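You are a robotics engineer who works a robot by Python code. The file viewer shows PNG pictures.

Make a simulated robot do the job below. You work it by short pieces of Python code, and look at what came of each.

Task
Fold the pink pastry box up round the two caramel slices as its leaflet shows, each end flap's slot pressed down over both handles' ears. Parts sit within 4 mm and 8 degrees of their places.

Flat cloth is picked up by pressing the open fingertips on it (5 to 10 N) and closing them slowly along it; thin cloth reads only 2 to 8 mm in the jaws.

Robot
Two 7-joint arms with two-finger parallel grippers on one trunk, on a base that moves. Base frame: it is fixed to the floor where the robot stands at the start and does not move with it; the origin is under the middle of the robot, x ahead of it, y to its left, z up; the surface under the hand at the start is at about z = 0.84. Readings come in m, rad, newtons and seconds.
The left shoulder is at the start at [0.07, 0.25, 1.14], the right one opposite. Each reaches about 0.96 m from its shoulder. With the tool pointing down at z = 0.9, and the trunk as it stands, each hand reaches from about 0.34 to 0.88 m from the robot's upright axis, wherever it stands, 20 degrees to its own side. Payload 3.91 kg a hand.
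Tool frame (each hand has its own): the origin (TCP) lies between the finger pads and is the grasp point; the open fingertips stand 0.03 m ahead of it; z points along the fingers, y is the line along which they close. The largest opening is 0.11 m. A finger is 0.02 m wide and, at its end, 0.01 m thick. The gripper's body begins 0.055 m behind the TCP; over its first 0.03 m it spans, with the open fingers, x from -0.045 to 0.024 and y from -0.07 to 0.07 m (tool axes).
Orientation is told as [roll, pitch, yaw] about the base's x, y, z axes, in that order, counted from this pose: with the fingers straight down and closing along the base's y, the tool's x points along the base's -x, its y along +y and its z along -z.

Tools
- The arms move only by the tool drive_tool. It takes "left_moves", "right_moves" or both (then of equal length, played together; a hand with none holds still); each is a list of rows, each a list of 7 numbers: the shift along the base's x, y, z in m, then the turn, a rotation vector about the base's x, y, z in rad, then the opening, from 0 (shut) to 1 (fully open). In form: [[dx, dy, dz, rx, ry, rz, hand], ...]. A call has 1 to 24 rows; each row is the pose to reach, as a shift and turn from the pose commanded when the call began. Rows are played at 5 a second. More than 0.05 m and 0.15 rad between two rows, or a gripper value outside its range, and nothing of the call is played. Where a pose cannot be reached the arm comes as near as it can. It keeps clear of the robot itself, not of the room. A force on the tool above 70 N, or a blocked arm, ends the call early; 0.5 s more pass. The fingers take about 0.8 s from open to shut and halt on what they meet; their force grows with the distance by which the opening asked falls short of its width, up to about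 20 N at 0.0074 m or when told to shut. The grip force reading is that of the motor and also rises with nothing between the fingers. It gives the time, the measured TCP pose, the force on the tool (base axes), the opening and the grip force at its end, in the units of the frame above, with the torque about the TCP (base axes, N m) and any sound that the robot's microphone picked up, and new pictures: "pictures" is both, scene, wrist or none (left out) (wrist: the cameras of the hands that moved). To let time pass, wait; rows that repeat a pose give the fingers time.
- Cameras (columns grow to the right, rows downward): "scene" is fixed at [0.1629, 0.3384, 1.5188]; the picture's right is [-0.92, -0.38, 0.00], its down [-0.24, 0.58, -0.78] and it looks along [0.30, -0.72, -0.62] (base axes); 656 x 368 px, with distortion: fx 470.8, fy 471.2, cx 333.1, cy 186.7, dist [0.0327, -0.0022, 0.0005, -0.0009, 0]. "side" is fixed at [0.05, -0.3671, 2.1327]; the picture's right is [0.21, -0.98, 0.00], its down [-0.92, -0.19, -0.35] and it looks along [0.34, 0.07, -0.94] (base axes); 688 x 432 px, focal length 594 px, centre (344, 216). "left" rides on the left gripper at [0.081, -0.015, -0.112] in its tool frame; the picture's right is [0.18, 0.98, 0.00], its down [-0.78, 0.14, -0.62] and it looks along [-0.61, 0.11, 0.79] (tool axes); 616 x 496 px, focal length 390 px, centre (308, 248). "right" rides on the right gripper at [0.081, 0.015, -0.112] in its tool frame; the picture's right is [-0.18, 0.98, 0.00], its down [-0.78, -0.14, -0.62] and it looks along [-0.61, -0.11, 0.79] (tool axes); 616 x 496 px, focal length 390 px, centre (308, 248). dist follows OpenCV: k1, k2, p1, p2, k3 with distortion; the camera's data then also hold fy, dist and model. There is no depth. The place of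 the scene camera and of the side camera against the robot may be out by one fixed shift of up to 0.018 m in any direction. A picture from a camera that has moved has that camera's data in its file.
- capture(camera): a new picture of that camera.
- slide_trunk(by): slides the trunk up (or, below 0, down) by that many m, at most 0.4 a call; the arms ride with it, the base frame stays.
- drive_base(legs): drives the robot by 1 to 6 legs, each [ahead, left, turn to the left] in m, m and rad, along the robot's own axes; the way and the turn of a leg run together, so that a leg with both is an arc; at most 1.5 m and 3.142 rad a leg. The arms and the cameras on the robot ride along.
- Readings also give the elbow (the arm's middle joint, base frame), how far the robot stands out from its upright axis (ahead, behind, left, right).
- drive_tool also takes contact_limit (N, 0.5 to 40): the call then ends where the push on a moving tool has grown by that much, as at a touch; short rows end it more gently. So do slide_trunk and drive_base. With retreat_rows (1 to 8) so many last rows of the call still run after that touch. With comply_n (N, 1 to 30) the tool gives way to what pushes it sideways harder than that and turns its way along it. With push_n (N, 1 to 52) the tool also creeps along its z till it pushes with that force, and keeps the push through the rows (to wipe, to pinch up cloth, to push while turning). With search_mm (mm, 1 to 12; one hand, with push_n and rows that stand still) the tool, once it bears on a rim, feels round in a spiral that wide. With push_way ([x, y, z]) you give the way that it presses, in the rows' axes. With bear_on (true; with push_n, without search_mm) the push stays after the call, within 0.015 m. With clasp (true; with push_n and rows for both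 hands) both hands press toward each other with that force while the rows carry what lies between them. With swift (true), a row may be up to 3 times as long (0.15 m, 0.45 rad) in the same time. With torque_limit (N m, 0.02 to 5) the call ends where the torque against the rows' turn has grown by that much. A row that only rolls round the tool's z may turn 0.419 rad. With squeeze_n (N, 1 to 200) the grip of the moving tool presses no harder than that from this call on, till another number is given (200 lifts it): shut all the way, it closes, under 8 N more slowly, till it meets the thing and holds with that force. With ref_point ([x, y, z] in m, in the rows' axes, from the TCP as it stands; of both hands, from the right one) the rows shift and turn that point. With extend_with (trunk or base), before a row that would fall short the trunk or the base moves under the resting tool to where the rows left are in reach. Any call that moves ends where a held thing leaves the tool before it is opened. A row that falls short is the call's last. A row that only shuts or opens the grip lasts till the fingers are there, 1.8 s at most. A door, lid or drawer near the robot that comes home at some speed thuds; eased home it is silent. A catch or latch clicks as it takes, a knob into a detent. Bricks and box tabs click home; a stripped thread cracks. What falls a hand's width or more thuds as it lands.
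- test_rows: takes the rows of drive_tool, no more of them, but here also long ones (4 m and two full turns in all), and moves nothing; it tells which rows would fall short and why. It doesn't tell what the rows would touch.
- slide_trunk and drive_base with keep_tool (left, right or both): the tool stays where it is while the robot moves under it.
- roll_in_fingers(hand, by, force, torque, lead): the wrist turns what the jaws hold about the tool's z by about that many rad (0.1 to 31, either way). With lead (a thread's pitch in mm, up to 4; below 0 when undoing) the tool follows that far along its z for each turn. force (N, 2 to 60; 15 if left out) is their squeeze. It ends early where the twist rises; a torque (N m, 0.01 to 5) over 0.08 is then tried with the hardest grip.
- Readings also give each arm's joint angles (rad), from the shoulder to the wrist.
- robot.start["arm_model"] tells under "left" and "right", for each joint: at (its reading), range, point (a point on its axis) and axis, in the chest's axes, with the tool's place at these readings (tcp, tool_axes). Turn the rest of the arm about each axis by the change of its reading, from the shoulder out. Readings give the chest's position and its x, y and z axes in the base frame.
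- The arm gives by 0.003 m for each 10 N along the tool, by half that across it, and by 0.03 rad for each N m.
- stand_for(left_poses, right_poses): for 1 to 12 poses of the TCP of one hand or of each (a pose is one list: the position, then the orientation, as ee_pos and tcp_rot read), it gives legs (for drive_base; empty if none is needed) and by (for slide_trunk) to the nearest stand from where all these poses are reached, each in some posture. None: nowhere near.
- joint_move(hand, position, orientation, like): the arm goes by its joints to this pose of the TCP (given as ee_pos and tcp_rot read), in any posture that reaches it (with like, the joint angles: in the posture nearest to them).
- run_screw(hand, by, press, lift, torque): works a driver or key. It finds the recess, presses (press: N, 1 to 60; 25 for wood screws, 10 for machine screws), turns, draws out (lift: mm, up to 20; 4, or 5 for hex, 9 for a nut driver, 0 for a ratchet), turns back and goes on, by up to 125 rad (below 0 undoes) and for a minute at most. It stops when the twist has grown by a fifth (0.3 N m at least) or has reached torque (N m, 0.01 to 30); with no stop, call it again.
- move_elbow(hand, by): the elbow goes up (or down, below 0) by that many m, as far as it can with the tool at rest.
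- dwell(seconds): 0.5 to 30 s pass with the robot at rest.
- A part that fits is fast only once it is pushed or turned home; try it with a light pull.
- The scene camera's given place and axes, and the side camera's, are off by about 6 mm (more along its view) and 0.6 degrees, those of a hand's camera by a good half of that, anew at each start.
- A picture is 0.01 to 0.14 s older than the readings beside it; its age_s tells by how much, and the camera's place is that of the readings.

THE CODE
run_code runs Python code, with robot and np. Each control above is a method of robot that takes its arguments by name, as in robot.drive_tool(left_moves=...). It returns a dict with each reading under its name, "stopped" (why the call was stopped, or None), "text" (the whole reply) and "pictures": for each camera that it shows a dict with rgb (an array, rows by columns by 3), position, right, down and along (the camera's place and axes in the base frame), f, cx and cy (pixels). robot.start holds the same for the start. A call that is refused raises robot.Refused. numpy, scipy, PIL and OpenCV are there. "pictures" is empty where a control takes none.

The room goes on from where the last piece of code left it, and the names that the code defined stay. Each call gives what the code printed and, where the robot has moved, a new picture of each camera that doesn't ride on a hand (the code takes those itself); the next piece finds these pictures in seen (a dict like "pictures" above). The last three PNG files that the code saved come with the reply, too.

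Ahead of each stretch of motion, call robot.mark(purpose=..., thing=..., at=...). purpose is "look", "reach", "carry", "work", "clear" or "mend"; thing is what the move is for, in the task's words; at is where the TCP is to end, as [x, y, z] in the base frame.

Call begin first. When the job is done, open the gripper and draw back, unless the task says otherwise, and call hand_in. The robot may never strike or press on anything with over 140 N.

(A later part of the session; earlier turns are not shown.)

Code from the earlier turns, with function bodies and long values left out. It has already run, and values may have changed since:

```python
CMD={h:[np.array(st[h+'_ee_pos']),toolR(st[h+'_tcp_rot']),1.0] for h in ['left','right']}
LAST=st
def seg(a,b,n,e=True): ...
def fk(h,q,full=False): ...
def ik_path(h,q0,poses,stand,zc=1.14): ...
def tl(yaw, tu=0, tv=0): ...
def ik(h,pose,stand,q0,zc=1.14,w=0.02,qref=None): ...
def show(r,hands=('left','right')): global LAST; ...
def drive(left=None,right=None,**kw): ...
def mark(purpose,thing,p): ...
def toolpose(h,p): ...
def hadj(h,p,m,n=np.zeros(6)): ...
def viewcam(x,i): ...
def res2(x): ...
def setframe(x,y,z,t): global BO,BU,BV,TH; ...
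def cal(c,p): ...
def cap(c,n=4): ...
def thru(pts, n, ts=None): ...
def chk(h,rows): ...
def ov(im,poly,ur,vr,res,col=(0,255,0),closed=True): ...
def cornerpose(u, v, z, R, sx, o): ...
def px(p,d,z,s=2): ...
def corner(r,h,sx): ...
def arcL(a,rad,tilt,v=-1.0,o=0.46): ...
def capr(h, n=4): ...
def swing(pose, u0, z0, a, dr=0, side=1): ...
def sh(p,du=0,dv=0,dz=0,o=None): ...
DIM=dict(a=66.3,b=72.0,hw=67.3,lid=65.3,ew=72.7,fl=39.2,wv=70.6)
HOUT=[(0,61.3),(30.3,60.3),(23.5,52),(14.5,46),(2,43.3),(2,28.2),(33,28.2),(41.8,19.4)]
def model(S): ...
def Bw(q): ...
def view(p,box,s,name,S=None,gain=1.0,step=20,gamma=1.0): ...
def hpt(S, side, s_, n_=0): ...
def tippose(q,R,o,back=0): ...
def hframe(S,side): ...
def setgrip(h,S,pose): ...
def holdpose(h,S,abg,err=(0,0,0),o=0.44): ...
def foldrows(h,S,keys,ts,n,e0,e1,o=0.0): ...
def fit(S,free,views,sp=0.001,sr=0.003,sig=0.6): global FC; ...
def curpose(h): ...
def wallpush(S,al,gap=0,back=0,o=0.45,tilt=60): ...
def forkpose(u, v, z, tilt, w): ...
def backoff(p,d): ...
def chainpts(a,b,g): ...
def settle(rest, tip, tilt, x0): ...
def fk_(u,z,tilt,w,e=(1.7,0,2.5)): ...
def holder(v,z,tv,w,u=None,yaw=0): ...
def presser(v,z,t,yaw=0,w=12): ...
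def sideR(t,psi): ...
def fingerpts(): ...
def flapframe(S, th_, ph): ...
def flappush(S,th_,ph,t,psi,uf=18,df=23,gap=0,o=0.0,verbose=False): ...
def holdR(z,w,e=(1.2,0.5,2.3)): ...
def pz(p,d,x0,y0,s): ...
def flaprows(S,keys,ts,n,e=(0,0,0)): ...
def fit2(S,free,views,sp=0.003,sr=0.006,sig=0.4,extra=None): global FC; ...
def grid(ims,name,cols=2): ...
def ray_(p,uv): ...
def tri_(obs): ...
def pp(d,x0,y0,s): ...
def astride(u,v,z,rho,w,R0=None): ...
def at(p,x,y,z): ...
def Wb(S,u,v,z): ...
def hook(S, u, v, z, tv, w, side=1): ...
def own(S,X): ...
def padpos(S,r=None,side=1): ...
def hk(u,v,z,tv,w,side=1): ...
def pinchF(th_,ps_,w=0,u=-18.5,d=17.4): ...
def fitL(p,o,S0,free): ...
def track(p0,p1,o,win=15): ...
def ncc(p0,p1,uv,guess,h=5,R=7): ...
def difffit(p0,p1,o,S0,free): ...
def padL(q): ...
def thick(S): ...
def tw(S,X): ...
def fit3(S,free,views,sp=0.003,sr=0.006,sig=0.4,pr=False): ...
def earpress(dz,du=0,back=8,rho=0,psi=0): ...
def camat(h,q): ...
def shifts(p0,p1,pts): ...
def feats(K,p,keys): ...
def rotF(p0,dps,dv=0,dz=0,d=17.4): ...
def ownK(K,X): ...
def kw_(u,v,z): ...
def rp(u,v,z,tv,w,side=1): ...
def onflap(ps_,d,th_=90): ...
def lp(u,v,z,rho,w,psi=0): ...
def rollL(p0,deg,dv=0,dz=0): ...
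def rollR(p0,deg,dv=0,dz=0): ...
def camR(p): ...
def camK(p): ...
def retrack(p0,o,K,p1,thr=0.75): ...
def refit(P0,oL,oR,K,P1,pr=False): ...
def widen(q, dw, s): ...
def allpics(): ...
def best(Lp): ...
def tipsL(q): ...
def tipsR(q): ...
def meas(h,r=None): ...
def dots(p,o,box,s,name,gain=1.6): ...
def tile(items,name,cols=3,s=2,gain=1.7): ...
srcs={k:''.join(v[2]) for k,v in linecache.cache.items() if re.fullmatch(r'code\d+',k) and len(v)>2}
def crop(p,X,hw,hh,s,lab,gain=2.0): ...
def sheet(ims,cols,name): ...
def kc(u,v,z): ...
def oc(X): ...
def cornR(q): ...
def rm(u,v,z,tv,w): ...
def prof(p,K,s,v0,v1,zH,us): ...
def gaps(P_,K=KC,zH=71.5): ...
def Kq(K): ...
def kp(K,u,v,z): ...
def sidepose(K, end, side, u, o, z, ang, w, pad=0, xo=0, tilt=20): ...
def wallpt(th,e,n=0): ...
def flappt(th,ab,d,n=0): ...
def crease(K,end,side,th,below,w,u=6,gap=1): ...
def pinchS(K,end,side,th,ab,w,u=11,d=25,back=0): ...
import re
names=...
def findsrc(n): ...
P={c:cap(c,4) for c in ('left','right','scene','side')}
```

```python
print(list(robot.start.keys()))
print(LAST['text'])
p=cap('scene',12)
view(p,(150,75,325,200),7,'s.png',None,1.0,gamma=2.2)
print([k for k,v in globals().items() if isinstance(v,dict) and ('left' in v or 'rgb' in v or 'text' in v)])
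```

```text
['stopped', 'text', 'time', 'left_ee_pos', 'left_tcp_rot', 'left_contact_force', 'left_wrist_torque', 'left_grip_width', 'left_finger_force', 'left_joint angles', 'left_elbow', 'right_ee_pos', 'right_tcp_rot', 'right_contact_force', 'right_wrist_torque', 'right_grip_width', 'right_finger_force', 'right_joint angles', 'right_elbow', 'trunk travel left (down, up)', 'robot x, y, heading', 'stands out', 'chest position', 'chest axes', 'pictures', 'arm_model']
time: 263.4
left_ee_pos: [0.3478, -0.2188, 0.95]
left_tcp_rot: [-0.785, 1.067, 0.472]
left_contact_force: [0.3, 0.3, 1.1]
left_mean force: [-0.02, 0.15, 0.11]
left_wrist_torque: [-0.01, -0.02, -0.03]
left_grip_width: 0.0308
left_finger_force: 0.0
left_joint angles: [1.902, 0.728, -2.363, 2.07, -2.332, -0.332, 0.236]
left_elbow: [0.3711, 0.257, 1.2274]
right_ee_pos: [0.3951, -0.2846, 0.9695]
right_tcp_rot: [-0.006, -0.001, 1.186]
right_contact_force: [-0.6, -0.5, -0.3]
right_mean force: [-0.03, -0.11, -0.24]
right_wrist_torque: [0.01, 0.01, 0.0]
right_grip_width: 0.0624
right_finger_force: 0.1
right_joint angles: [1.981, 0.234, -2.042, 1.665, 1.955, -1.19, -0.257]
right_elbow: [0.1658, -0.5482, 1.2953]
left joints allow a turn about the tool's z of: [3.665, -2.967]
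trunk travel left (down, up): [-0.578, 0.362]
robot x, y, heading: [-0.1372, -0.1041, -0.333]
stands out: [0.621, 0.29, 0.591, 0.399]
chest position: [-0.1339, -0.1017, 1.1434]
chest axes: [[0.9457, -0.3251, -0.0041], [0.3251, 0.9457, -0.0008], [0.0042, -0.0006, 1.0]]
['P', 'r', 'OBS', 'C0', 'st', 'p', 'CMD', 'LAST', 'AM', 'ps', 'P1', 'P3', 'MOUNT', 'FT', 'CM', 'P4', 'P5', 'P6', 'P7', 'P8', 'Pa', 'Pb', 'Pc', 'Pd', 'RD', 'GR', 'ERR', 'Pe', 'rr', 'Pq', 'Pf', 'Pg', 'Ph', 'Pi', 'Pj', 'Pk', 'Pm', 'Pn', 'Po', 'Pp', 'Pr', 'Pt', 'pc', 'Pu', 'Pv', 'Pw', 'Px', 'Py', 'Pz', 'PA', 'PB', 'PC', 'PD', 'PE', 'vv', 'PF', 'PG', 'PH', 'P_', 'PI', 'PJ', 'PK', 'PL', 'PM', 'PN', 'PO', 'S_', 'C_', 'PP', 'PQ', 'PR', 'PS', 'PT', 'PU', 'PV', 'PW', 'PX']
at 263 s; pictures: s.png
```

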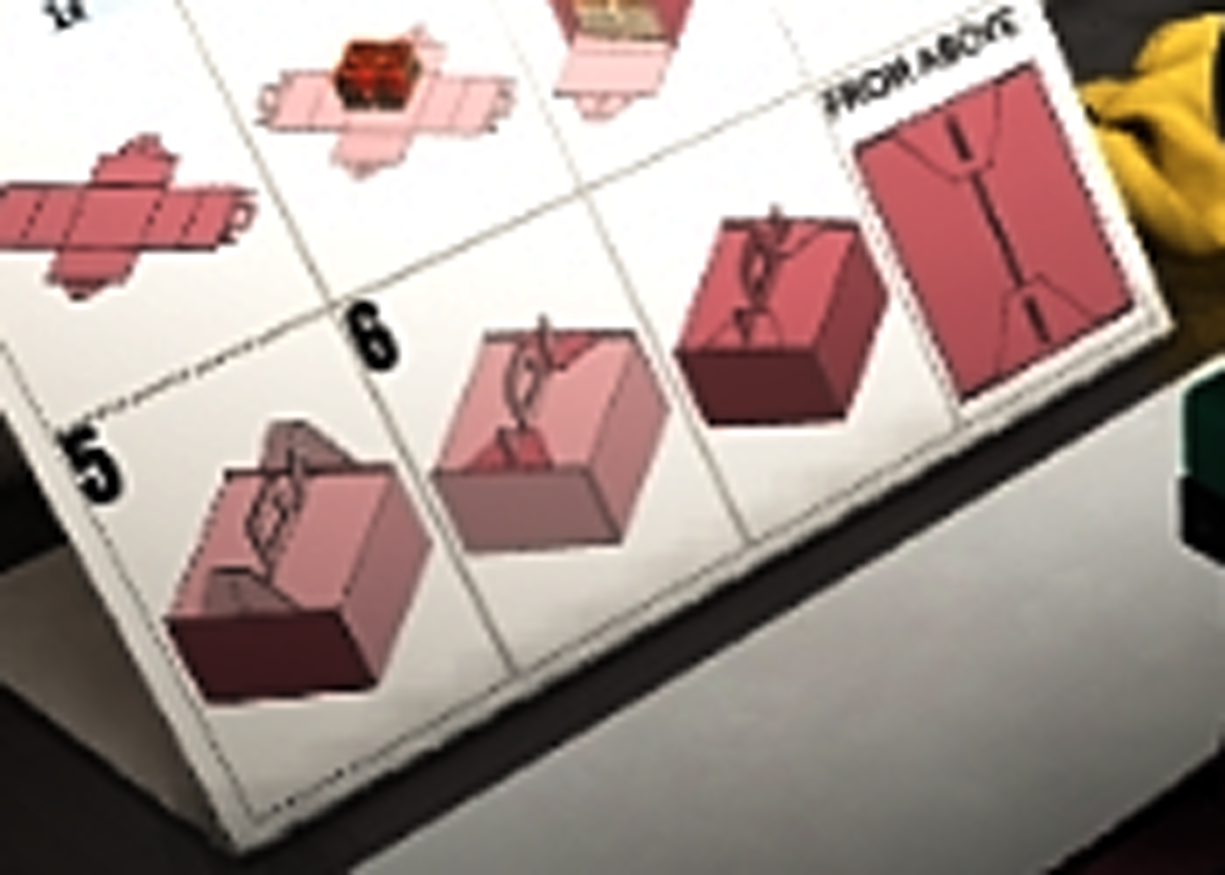

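```python
def pr_src(a,b):
    for i in range(a,b+1):
        k='code%d'%i
        if k in srcs: print('###',k);print(srcs[k])
pr_src(56,62)
```

```text
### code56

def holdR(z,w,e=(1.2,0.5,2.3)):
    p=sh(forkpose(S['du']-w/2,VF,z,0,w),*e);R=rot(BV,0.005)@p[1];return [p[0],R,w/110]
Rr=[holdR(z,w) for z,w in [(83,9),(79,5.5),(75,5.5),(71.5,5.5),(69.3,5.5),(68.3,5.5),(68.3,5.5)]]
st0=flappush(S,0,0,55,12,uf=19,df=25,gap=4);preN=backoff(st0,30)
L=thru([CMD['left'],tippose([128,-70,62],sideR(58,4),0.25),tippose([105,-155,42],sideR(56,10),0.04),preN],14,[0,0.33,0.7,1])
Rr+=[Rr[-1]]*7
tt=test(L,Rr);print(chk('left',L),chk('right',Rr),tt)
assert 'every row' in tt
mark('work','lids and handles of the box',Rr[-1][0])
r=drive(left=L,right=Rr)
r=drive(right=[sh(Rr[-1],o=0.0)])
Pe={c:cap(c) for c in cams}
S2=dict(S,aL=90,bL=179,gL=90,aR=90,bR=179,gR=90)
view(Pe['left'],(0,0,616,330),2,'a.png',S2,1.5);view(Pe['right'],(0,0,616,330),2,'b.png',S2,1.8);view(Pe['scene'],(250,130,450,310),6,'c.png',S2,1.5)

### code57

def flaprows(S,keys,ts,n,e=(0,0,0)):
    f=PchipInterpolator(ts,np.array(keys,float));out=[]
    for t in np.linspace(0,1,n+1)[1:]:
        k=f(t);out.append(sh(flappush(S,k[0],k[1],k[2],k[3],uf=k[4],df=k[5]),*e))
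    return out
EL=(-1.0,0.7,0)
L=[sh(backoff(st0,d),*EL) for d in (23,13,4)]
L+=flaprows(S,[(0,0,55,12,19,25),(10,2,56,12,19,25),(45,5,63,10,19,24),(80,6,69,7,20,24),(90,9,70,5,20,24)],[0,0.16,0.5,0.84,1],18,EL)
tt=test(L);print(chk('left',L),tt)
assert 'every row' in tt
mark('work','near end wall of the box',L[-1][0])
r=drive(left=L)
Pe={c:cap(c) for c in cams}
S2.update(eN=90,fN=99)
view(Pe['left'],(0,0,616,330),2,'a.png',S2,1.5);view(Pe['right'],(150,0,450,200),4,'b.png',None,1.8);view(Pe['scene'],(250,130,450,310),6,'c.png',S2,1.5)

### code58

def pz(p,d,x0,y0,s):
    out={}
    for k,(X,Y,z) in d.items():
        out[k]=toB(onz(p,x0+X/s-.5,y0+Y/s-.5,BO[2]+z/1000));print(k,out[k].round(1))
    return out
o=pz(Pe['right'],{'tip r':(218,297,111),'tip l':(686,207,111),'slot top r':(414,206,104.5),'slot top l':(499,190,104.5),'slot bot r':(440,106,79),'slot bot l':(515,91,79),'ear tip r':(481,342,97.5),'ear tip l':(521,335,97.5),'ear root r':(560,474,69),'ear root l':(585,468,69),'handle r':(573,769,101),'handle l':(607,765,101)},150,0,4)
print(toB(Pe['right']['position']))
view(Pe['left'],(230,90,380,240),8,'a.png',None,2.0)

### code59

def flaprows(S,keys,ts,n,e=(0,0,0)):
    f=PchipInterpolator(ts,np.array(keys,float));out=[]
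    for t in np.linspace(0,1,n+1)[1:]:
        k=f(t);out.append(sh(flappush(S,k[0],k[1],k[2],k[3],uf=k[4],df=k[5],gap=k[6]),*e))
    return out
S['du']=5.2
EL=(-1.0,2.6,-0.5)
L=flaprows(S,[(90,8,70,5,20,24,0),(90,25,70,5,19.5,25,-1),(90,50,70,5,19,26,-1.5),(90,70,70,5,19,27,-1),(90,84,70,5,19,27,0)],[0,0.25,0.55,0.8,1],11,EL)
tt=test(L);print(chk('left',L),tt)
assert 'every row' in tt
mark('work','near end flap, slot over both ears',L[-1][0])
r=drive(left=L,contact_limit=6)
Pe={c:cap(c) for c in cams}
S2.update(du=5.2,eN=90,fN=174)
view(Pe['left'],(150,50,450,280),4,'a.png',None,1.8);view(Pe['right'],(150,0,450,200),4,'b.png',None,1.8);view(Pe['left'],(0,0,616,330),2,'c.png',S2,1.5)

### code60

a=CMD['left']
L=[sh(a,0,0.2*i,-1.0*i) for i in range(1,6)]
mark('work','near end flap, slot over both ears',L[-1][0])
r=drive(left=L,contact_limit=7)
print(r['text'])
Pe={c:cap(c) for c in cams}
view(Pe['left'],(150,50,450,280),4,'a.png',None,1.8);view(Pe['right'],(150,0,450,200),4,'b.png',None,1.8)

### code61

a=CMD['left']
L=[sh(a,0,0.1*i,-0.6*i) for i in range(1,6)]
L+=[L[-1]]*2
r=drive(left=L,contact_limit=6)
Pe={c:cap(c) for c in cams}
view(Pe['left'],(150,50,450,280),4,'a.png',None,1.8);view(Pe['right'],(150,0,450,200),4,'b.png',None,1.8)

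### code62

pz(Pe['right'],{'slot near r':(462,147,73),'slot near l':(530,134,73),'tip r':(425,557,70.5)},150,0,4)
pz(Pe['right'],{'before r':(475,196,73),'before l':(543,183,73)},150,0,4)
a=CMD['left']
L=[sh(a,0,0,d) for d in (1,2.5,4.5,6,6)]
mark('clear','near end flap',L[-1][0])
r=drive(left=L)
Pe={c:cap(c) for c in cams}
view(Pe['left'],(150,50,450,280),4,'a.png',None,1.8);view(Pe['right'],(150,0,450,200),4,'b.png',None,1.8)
at 263 s; pictures: none, as the robot has not moved
```

```python
pr_src(63,72)
```

```text
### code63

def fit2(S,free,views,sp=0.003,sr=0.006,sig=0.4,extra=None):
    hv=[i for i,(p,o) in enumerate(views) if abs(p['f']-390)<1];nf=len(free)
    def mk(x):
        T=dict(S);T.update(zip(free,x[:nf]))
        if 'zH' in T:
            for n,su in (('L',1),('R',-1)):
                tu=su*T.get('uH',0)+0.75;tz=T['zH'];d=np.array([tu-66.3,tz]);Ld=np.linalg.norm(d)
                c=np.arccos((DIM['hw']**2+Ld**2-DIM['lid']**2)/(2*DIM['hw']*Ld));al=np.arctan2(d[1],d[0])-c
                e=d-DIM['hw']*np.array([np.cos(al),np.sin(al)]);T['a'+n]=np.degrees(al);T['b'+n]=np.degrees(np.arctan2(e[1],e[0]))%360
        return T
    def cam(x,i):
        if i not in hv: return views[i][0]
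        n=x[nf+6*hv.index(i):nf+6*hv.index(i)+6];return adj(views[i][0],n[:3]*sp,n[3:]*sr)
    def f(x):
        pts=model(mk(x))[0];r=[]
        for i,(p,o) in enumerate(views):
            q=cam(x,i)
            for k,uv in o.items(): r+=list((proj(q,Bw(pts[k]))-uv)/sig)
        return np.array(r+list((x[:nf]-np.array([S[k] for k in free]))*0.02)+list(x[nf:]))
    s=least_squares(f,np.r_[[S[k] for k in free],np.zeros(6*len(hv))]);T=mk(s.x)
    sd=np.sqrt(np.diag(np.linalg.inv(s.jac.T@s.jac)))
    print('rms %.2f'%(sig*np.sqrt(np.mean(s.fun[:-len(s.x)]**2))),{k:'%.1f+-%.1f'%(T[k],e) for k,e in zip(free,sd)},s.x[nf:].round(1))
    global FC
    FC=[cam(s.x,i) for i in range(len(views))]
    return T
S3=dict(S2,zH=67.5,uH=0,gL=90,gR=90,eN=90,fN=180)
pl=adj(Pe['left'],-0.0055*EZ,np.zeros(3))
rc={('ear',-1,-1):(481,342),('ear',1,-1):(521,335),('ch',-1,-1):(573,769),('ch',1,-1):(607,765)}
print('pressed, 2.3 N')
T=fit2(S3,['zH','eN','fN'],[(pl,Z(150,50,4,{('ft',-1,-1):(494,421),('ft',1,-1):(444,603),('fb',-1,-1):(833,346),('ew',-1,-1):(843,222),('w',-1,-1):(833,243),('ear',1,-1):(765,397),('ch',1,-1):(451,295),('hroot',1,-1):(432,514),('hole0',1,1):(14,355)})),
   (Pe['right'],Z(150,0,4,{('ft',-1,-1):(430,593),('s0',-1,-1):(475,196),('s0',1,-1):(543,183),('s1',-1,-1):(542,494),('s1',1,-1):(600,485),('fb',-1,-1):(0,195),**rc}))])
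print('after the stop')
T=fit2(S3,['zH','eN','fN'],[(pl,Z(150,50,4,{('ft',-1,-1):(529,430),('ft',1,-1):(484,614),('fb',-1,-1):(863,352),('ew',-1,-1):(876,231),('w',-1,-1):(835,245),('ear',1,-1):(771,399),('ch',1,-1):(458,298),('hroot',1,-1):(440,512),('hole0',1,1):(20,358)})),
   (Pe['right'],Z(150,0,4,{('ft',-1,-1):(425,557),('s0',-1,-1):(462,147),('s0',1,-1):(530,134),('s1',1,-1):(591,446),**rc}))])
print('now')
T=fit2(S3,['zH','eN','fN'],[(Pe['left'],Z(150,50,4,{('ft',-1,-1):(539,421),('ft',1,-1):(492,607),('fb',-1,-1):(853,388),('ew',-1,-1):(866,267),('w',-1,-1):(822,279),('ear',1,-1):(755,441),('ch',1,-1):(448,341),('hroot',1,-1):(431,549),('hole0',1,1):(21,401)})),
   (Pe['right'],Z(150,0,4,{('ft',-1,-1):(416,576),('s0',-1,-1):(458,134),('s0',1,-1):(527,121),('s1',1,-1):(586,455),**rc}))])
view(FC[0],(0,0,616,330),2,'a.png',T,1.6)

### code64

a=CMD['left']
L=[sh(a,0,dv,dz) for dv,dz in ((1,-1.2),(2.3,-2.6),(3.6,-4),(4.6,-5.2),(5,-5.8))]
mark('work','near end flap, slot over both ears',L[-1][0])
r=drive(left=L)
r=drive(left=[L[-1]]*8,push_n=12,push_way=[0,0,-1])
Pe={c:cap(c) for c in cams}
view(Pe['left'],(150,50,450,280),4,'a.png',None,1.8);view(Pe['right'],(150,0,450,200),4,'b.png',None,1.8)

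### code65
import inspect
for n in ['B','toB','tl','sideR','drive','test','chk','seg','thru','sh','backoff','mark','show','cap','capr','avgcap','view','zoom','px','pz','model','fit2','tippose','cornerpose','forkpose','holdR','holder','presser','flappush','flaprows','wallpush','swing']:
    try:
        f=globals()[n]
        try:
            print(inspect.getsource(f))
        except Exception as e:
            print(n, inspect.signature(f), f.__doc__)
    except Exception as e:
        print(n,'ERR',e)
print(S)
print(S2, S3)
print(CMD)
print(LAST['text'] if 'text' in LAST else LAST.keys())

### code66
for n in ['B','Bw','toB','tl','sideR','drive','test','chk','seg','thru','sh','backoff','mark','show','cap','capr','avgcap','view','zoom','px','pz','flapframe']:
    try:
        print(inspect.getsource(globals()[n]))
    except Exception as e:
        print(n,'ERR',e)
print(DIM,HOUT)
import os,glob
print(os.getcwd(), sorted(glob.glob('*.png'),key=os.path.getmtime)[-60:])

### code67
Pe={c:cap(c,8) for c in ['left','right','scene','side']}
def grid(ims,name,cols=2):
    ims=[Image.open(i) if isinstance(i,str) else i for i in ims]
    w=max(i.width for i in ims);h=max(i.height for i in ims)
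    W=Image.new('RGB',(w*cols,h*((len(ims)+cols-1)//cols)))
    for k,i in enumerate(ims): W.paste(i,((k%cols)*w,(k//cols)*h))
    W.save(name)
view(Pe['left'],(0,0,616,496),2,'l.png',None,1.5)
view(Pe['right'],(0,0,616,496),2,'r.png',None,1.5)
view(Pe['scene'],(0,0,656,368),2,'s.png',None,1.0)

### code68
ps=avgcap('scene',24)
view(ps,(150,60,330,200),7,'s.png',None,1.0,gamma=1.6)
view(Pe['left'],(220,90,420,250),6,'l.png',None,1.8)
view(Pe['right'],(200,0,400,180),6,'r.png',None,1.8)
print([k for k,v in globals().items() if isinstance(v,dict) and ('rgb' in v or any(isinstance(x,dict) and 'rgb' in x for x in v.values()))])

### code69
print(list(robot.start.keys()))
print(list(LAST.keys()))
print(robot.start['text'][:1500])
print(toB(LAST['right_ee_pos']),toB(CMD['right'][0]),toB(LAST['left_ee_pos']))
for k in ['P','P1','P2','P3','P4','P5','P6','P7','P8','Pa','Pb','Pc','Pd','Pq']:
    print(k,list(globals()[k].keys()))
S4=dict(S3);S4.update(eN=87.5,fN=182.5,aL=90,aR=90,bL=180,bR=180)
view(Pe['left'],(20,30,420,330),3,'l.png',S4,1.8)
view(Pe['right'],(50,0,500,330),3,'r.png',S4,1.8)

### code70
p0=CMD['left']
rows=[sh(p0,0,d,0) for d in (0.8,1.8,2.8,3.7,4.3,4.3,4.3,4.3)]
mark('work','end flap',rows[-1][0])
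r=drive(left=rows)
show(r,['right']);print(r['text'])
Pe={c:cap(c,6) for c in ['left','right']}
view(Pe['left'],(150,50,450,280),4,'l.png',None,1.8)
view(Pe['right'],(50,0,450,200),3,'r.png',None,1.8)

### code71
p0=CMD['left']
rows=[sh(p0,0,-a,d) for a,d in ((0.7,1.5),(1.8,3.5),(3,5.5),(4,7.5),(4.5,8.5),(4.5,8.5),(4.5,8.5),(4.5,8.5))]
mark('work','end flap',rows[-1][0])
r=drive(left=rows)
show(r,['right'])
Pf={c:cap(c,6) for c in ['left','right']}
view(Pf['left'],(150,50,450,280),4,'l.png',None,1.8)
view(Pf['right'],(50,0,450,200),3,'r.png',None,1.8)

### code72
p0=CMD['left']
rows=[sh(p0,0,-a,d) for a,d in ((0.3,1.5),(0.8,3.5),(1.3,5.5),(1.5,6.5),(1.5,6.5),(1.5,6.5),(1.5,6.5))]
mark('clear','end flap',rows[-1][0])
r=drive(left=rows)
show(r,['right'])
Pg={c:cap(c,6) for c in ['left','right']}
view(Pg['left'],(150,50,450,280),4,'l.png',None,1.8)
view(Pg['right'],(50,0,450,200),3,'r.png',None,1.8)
at 263 s; pictures: none, as the robot has not moved
```

```python
pr_src(73,86)
```

```text
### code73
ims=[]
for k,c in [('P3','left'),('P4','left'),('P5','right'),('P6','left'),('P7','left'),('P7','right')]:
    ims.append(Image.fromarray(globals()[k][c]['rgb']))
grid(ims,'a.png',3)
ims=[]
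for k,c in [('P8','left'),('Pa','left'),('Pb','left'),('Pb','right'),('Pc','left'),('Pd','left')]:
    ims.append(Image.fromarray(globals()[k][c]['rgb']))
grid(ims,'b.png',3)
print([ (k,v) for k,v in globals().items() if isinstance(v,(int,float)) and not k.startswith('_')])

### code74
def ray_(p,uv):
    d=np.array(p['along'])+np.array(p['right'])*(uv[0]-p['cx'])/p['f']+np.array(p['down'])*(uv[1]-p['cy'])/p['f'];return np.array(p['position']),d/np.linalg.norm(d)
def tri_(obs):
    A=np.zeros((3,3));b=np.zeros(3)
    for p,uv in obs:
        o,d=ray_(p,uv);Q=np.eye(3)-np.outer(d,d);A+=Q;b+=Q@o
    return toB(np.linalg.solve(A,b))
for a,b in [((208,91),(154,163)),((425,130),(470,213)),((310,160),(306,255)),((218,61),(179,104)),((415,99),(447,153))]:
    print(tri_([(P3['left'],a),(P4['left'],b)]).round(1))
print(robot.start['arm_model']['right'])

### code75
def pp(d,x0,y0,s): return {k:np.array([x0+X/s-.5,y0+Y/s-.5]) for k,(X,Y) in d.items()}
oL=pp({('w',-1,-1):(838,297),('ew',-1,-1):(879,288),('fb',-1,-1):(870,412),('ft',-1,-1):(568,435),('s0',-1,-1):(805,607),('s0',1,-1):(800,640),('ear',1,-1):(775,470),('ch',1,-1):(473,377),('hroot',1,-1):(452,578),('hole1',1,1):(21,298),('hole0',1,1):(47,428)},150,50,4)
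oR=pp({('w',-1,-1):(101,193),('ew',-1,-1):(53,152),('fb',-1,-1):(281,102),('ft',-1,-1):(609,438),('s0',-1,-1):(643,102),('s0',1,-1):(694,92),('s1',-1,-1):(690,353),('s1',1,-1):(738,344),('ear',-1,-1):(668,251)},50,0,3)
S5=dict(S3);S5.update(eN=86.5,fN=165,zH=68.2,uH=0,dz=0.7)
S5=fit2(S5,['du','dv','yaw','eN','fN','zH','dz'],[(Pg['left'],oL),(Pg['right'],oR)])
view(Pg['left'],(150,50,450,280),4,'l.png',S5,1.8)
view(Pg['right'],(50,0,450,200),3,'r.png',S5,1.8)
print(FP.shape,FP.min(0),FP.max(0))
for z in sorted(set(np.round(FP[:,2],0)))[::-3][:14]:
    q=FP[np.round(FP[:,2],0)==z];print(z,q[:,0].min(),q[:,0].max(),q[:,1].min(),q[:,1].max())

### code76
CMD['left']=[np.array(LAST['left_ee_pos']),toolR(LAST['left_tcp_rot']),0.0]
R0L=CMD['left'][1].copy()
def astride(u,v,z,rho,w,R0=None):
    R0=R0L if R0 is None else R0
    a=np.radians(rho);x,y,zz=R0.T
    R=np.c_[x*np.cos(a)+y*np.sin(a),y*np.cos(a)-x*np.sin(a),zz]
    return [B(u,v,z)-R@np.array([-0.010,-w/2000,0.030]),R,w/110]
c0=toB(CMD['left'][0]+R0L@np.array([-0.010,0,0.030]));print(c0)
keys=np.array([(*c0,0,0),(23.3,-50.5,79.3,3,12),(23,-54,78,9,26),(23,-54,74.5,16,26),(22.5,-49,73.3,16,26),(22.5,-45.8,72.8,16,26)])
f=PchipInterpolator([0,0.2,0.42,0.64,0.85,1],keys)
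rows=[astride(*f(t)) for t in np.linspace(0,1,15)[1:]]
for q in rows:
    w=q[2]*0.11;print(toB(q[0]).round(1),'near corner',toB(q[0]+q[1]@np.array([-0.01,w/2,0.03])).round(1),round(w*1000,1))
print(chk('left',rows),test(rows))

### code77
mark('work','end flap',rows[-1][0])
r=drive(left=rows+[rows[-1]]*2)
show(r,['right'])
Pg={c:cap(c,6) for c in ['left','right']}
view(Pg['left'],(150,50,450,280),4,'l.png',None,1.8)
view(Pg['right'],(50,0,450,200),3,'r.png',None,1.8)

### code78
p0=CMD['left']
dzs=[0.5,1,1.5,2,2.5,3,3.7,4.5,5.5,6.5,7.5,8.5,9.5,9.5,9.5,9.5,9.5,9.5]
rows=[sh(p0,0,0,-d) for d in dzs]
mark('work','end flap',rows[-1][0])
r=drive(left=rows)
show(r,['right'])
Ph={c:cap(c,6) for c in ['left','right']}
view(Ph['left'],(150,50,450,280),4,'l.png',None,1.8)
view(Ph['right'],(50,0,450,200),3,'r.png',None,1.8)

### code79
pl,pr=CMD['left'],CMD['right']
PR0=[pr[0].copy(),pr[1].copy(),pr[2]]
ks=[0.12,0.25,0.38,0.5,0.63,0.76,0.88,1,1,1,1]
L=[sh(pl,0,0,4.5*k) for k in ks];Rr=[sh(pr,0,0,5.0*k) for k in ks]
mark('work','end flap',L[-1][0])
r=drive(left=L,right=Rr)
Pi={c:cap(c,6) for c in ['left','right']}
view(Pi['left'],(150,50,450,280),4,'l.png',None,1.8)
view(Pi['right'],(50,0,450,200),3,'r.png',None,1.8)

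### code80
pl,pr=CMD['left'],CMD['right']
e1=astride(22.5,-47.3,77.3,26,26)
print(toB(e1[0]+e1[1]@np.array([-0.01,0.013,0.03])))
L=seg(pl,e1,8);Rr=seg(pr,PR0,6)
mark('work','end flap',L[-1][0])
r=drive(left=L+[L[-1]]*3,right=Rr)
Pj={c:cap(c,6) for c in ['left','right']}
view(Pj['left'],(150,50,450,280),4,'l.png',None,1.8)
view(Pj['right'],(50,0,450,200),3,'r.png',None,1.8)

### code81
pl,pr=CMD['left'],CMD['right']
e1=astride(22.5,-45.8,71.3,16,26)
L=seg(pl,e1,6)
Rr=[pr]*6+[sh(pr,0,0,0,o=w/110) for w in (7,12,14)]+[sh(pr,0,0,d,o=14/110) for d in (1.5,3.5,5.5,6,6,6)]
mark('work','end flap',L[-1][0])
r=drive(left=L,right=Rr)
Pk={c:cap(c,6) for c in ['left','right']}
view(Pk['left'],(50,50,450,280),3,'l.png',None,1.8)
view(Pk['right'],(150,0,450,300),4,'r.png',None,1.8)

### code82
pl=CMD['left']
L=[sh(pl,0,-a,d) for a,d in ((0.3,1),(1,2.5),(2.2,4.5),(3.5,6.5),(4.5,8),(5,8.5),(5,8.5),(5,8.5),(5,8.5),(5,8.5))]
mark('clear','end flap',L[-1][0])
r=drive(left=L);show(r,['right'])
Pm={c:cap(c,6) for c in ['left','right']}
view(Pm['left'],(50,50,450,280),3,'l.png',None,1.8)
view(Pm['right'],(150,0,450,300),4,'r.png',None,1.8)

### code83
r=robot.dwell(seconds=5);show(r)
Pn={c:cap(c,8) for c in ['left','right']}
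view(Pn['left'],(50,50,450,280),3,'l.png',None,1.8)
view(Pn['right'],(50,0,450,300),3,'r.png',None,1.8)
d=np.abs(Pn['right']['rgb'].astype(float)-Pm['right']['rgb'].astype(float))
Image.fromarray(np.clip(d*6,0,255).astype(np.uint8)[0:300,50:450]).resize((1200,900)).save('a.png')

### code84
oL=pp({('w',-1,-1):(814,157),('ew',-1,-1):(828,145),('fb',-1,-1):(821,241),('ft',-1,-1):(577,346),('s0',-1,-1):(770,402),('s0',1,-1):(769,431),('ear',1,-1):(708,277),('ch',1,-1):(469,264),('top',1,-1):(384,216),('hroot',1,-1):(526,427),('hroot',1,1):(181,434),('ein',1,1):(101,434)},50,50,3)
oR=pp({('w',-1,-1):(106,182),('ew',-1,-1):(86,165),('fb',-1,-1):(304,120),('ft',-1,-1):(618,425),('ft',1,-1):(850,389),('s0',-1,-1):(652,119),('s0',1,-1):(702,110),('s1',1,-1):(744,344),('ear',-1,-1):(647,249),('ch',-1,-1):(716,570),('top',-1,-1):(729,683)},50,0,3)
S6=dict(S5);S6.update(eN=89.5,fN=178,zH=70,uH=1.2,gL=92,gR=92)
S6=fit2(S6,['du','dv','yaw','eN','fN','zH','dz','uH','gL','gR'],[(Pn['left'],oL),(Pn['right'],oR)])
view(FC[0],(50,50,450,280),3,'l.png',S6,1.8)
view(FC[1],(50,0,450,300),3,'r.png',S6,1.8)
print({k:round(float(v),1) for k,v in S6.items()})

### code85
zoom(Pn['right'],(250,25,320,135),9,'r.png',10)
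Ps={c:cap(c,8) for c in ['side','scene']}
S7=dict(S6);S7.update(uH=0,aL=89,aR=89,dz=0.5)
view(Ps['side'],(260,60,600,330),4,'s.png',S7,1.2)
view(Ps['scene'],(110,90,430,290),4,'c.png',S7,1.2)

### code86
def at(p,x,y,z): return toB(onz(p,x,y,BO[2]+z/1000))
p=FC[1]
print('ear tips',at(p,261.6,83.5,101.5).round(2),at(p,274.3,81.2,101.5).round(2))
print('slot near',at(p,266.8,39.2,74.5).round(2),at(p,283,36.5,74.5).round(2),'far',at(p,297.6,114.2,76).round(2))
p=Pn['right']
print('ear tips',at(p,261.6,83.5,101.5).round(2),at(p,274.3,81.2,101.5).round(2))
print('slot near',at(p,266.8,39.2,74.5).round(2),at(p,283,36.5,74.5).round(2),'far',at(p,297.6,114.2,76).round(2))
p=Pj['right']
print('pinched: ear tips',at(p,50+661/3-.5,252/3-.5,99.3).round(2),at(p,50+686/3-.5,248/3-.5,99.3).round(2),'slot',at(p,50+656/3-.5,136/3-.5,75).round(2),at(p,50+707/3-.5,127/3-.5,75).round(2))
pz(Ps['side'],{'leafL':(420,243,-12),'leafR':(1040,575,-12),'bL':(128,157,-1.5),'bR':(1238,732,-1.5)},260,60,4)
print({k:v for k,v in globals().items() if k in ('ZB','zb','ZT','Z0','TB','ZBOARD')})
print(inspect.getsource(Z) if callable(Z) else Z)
at 263 s; pictures: none, as the robot has not moved
```

```python
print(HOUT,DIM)
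def pr_m(a,b):
    for i in range(a,b+1):
        k='code%d'%i
        if k in srcs and ('drive(' in srcs[k] or 'dwell' in srcs[k]):
            print('###',k);print('\n'.join(l for l in srcs[k].split('\n') if l.strip() and not l.startswith(('view(','zoom('))))
pr_m(87,108)
```

```text
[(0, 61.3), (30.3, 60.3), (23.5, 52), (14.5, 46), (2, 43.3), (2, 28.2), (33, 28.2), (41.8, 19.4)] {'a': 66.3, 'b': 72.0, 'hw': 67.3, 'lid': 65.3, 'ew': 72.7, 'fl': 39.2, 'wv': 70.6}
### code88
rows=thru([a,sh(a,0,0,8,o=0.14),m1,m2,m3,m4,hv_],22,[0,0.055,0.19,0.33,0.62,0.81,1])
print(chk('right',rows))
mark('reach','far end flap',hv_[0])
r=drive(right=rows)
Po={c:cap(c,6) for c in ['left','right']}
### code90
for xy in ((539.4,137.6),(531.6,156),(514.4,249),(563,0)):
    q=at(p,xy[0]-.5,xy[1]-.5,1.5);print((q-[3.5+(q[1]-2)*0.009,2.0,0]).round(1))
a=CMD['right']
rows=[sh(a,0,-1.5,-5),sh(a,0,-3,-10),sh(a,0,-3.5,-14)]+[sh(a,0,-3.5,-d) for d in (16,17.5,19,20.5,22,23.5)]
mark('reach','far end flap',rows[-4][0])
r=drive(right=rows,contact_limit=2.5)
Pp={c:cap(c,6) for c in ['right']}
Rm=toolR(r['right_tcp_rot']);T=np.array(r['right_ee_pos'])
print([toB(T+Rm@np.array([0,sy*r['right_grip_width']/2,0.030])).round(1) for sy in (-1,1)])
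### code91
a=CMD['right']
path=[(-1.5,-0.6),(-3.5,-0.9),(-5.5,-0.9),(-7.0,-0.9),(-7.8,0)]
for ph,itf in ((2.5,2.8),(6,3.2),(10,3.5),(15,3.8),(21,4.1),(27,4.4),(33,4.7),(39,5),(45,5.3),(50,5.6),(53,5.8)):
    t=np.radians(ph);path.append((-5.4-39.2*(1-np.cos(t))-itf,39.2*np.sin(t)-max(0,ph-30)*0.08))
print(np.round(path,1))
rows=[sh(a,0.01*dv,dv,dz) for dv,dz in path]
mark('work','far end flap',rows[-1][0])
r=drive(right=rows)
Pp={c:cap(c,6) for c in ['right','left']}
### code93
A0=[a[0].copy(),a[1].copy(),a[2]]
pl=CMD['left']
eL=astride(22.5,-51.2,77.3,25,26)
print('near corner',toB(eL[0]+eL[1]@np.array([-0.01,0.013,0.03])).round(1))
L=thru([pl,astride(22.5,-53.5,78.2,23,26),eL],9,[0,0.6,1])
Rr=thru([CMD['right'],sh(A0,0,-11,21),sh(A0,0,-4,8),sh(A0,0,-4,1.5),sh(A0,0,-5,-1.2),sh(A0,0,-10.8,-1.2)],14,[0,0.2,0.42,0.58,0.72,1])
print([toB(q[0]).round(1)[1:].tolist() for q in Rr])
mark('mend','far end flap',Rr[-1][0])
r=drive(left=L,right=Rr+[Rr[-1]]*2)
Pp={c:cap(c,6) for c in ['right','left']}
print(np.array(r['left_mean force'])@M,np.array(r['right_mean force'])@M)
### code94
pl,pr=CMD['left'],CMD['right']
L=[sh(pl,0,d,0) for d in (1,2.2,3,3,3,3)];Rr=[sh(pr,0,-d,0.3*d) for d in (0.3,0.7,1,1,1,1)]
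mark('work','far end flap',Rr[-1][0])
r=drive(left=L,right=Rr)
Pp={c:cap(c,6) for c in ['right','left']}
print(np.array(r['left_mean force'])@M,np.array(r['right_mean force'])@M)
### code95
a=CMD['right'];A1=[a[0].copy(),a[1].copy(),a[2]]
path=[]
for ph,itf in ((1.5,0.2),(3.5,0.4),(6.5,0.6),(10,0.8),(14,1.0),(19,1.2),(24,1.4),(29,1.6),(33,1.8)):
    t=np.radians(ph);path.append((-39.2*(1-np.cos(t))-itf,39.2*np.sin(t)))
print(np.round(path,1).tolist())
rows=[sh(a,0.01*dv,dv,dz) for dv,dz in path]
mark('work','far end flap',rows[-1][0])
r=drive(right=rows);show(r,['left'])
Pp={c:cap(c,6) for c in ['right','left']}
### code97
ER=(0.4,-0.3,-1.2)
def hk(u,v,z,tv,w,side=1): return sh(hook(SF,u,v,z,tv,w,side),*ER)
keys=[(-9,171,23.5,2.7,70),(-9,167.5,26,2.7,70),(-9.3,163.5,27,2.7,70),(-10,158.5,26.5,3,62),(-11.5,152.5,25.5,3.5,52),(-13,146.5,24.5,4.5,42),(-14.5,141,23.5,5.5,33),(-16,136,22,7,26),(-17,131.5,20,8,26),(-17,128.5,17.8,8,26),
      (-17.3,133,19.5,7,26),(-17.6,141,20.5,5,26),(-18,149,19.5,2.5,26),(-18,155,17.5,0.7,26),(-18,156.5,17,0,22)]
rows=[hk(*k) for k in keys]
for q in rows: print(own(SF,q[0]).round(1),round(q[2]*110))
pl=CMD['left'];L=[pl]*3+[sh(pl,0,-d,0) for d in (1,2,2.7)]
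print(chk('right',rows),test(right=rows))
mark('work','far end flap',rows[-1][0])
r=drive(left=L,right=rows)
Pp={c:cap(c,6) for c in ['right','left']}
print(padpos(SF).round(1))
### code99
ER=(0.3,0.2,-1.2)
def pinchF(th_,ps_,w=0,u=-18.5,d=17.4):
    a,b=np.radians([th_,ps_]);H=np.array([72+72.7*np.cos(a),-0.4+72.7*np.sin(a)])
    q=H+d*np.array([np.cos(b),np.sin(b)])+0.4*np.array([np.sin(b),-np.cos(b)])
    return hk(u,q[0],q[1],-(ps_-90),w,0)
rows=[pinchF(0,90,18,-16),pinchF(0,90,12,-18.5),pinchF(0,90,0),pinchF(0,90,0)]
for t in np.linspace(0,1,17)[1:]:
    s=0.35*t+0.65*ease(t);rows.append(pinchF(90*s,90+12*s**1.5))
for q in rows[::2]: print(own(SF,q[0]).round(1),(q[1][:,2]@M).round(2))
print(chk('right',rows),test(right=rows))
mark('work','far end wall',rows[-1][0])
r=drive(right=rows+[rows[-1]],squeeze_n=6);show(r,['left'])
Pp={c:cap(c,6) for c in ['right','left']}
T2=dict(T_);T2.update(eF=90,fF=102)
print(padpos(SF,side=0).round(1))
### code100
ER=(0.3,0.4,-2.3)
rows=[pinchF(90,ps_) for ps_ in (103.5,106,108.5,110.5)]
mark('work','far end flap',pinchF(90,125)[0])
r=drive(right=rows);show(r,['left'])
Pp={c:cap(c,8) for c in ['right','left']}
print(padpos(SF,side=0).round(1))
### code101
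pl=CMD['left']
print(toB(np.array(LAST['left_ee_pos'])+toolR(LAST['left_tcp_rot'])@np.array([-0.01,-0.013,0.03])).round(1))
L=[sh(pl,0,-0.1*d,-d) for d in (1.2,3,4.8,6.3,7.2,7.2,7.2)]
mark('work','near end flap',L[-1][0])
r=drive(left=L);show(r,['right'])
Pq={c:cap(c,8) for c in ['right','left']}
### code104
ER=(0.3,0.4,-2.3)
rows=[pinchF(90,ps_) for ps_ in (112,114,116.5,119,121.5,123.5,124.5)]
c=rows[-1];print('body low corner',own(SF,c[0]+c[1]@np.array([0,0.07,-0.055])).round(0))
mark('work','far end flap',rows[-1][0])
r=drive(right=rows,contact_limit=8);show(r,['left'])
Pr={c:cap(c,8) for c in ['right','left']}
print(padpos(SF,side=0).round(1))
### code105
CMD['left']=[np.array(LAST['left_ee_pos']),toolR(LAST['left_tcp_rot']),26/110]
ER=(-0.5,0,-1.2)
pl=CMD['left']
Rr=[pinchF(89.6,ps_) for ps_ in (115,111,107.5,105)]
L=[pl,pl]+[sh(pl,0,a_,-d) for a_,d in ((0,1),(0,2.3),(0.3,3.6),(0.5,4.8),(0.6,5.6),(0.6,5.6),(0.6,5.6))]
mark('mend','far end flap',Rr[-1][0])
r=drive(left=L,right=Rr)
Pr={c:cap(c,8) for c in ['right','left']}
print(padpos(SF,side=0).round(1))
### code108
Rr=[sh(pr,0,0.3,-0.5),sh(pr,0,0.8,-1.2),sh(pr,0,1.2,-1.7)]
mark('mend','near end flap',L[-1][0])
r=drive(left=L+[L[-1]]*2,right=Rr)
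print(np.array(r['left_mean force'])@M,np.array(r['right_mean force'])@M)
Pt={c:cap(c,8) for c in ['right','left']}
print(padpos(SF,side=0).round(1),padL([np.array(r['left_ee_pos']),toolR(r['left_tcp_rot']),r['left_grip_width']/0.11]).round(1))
at 263 s; pictures: none, as the robot has not moved
```

```python
pr_m(109,128)
```

```text
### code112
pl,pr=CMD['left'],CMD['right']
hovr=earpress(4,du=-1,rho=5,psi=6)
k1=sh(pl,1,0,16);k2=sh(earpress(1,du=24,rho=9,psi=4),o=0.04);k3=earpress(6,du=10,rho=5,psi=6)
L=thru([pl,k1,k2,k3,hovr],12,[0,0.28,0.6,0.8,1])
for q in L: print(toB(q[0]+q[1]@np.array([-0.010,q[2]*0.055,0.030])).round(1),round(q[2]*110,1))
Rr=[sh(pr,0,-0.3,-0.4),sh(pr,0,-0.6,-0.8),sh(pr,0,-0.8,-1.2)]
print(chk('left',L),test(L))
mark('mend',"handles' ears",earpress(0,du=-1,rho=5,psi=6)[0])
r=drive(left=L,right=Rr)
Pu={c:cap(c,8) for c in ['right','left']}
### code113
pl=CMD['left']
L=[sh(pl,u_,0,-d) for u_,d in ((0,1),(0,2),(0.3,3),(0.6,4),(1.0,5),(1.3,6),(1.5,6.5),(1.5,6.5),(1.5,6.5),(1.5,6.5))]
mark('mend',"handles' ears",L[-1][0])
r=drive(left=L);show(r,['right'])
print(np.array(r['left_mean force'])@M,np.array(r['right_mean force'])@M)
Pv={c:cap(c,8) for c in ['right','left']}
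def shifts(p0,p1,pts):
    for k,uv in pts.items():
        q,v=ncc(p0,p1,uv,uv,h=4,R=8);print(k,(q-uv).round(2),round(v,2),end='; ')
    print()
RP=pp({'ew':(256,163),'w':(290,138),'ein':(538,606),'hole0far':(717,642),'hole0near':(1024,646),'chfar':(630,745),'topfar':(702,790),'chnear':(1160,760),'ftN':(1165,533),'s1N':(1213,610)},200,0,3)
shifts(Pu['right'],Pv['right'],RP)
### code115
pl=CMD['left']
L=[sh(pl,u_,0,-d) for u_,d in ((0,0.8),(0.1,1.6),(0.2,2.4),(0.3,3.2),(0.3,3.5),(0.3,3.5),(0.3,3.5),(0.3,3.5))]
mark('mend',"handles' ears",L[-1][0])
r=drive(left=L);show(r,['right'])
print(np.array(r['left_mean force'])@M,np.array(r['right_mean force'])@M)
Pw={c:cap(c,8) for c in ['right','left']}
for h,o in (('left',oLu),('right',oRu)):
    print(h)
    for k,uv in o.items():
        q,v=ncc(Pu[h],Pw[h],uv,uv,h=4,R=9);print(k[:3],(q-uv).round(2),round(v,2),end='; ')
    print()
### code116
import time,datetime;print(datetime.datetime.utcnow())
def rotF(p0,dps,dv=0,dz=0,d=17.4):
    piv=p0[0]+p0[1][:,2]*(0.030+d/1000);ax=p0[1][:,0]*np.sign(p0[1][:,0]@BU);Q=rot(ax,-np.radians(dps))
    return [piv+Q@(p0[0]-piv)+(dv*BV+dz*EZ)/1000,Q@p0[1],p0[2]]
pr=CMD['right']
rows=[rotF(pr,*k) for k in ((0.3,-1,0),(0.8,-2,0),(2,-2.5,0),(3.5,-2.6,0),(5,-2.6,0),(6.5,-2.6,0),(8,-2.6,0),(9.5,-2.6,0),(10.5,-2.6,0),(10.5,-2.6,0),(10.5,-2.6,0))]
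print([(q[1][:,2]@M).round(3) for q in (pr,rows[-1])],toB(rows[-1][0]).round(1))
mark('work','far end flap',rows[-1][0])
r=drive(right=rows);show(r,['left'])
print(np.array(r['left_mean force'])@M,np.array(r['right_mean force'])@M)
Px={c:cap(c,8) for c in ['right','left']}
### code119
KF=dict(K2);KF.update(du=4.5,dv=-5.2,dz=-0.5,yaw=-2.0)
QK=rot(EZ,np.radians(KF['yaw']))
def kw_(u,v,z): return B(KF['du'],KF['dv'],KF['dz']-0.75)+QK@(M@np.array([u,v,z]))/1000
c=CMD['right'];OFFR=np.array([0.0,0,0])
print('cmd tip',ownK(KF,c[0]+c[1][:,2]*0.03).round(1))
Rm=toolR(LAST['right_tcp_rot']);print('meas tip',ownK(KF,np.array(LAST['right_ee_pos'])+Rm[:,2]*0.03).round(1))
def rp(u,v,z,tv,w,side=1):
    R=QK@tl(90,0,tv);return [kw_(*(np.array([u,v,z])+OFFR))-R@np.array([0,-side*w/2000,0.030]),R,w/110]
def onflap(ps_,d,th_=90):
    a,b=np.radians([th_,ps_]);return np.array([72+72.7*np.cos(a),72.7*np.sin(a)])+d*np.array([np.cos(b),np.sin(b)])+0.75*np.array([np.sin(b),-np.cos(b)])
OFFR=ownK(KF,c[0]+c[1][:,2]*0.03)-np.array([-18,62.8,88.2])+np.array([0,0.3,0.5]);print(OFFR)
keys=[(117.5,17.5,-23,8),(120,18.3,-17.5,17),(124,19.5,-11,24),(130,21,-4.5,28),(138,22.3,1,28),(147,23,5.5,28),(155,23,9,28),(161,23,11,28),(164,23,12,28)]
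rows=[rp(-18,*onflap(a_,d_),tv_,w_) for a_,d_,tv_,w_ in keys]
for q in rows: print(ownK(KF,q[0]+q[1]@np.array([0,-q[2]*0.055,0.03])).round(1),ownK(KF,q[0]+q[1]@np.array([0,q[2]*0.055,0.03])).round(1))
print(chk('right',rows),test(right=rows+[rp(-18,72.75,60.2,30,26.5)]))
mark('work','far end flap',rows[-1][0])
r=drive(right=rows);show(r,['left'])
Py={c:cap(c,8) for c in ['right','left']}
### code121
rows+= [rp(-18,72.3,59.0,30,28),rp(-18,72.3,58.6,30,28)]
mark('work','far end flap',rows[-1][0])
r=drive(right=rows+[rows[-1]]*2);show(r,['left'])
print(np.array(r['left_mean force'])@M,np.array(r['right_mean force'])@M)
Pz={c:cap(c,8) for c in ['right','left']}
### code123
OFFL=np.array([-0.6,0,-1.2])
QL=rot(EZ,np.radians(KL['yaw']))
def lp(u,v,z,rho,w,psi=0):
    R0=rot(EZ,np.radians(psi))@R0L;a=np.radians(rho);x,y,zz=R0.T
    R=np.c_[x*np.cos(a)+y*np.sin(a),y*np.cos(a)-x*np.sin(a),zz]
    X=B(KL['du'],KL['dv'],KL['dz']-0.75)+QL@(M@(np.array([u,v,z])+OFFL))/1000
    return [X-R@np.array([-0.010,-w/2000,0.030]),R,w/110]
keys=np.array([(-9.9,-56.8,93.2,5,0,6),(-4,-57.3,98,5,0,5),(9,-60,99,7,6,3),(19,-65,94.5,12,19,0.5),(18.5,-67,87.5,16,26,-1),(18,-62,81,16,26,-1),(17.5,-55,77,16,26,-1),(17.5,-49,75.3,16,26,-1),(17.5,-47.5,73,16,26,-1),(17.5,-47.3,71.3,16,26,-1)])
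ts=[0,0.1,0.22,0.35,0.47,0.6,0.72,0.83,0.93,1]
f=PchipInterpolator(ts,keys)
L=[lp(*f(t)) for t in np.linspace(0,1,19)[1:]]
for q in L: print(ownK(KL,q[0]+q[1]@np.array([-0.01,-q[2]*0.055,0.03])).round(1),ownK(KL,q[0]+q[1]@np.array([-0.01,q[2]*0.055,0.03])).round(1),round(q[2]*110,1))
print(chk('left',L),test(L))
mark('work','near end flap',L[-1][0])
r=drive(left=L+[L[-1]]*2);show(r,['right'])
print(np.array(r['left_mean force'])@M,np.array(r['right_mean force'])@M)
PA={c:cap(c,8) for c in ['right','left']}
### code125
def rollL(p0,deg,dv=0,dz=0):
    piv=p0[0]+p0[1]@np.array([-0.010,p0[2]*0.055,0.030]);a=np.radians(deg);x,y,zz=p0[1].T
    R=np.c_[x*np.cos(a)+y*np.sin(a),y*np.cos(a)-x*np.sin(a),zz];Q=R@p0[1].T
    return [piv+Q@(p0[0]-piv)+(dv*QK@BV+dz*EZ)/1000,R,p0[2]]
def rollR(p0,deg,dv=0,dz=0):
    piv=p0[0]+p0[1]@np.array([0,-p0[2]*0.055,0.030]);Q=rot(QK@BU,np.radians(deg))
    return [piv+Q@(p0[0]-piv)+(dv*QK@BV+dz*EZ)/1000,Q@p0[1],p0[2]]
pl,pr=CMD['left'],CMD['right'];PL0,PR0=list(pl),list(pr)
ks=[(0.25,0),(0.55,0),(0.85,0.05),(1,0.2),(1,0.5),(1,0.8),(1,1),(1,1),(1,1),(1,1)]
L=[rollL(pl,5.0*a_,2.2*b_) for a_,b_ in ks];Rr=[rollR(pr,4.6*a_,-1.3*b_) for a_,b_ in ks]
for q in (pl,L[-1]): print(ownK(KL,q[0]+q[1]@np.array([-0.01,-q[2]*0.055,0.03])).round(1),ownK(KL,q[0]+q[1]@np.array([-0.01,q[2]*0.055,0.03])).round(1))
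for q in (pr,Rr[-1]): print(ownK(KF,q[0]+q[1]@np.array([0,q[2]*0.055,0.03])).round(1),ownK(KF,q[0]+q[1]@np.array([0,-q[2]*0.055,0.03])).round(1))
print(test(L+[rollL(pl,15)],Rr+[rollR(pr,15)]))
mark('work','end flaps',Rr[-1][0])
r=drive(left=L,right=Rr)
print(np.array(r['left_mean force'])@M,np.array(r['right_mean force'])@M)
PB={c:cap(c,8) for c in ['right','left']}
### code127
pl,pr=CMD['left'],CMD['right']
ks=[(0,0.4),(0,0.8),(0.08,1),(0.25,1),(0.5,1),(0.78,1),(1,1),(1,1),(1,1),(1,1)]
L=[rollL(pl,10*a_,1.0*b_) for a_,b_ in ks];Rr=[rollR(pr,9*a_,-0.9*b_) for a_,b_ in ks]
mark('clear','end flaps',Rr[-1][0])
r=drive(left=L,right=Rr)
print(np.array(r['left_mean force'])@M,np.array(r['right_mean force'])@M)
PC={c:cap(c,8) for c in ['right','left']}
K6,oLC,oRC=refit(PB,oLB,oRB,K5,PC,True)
at 263 s; pictures: none, as the robot has not moved
```

```python
pr_m(129,146)
```

```text
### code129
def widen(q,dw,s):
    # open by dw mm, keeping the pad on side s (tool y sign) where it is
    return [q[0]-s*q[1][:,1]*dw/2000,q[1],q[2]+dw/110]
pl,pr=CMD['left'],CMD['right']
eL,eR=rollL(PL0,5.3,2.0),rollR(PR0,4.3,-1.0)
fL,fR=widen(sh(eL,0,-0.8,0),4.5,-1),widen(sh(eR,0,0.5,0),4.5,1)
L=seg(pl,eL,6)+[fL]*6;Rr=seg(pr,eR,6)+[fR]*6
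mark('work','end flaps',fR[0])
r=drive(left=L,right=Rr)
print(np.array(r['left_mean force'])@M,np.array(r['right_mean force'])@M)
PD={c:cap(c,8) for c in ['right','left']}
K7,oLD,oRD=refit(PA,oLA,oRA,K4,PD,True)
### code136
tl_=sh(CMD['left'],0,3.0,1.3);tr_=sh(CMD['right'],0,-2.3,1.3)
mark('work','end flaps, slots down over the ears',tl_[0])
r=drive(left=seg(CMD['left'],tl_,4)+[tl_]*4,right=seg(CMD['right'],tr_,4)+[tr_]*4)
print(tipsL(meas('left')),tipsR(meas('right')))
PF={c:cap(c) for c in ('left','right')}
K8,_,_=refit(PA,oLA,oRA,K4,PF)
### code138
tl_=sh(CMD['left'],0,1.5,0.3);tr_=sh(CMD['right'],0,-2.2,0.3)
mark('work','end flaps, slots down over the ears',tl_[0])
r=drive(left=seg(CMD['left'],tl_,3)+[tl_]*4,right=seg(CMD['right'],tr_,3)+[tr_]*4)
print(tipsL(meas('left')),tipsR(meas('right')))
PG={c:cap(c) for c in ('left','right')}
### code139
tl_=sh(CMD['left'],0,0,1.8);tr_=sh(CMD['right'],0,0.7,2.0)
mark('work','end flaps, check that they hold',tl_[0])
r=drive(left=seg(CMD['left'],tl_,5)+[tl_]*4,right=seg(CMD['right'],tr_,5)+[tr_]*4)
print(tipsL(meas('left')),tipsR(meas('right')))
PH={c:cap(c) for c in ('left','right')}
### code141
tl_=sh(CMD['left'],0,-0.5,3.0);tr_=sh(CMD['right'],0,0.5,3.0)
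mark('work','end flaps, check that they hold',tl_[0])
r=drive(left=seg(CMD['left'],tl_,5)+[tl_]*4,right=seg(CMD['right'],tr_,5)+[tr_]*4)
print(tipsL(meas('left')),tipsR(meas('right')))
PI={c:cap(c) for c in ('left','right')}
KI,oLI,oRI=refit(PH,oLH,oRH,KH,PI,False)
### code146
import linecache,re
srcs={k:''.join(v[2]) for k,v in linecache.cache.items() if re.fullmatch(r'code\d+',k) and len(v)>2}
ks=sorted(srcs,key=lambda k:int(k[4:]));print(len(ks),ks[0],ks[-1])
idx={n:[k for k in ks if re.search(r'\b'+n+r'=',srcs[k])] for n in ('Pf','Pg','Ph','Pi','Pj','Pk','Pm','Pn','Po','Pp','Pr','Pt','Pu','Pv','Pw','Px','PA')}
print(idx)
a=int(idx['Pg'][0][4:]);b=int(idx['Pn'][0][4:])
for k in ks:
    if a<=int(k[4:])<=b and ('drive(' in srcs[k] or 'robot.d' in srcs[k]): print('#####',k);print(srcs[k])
at 263 s; pictures: none, as the robot has not moved
```

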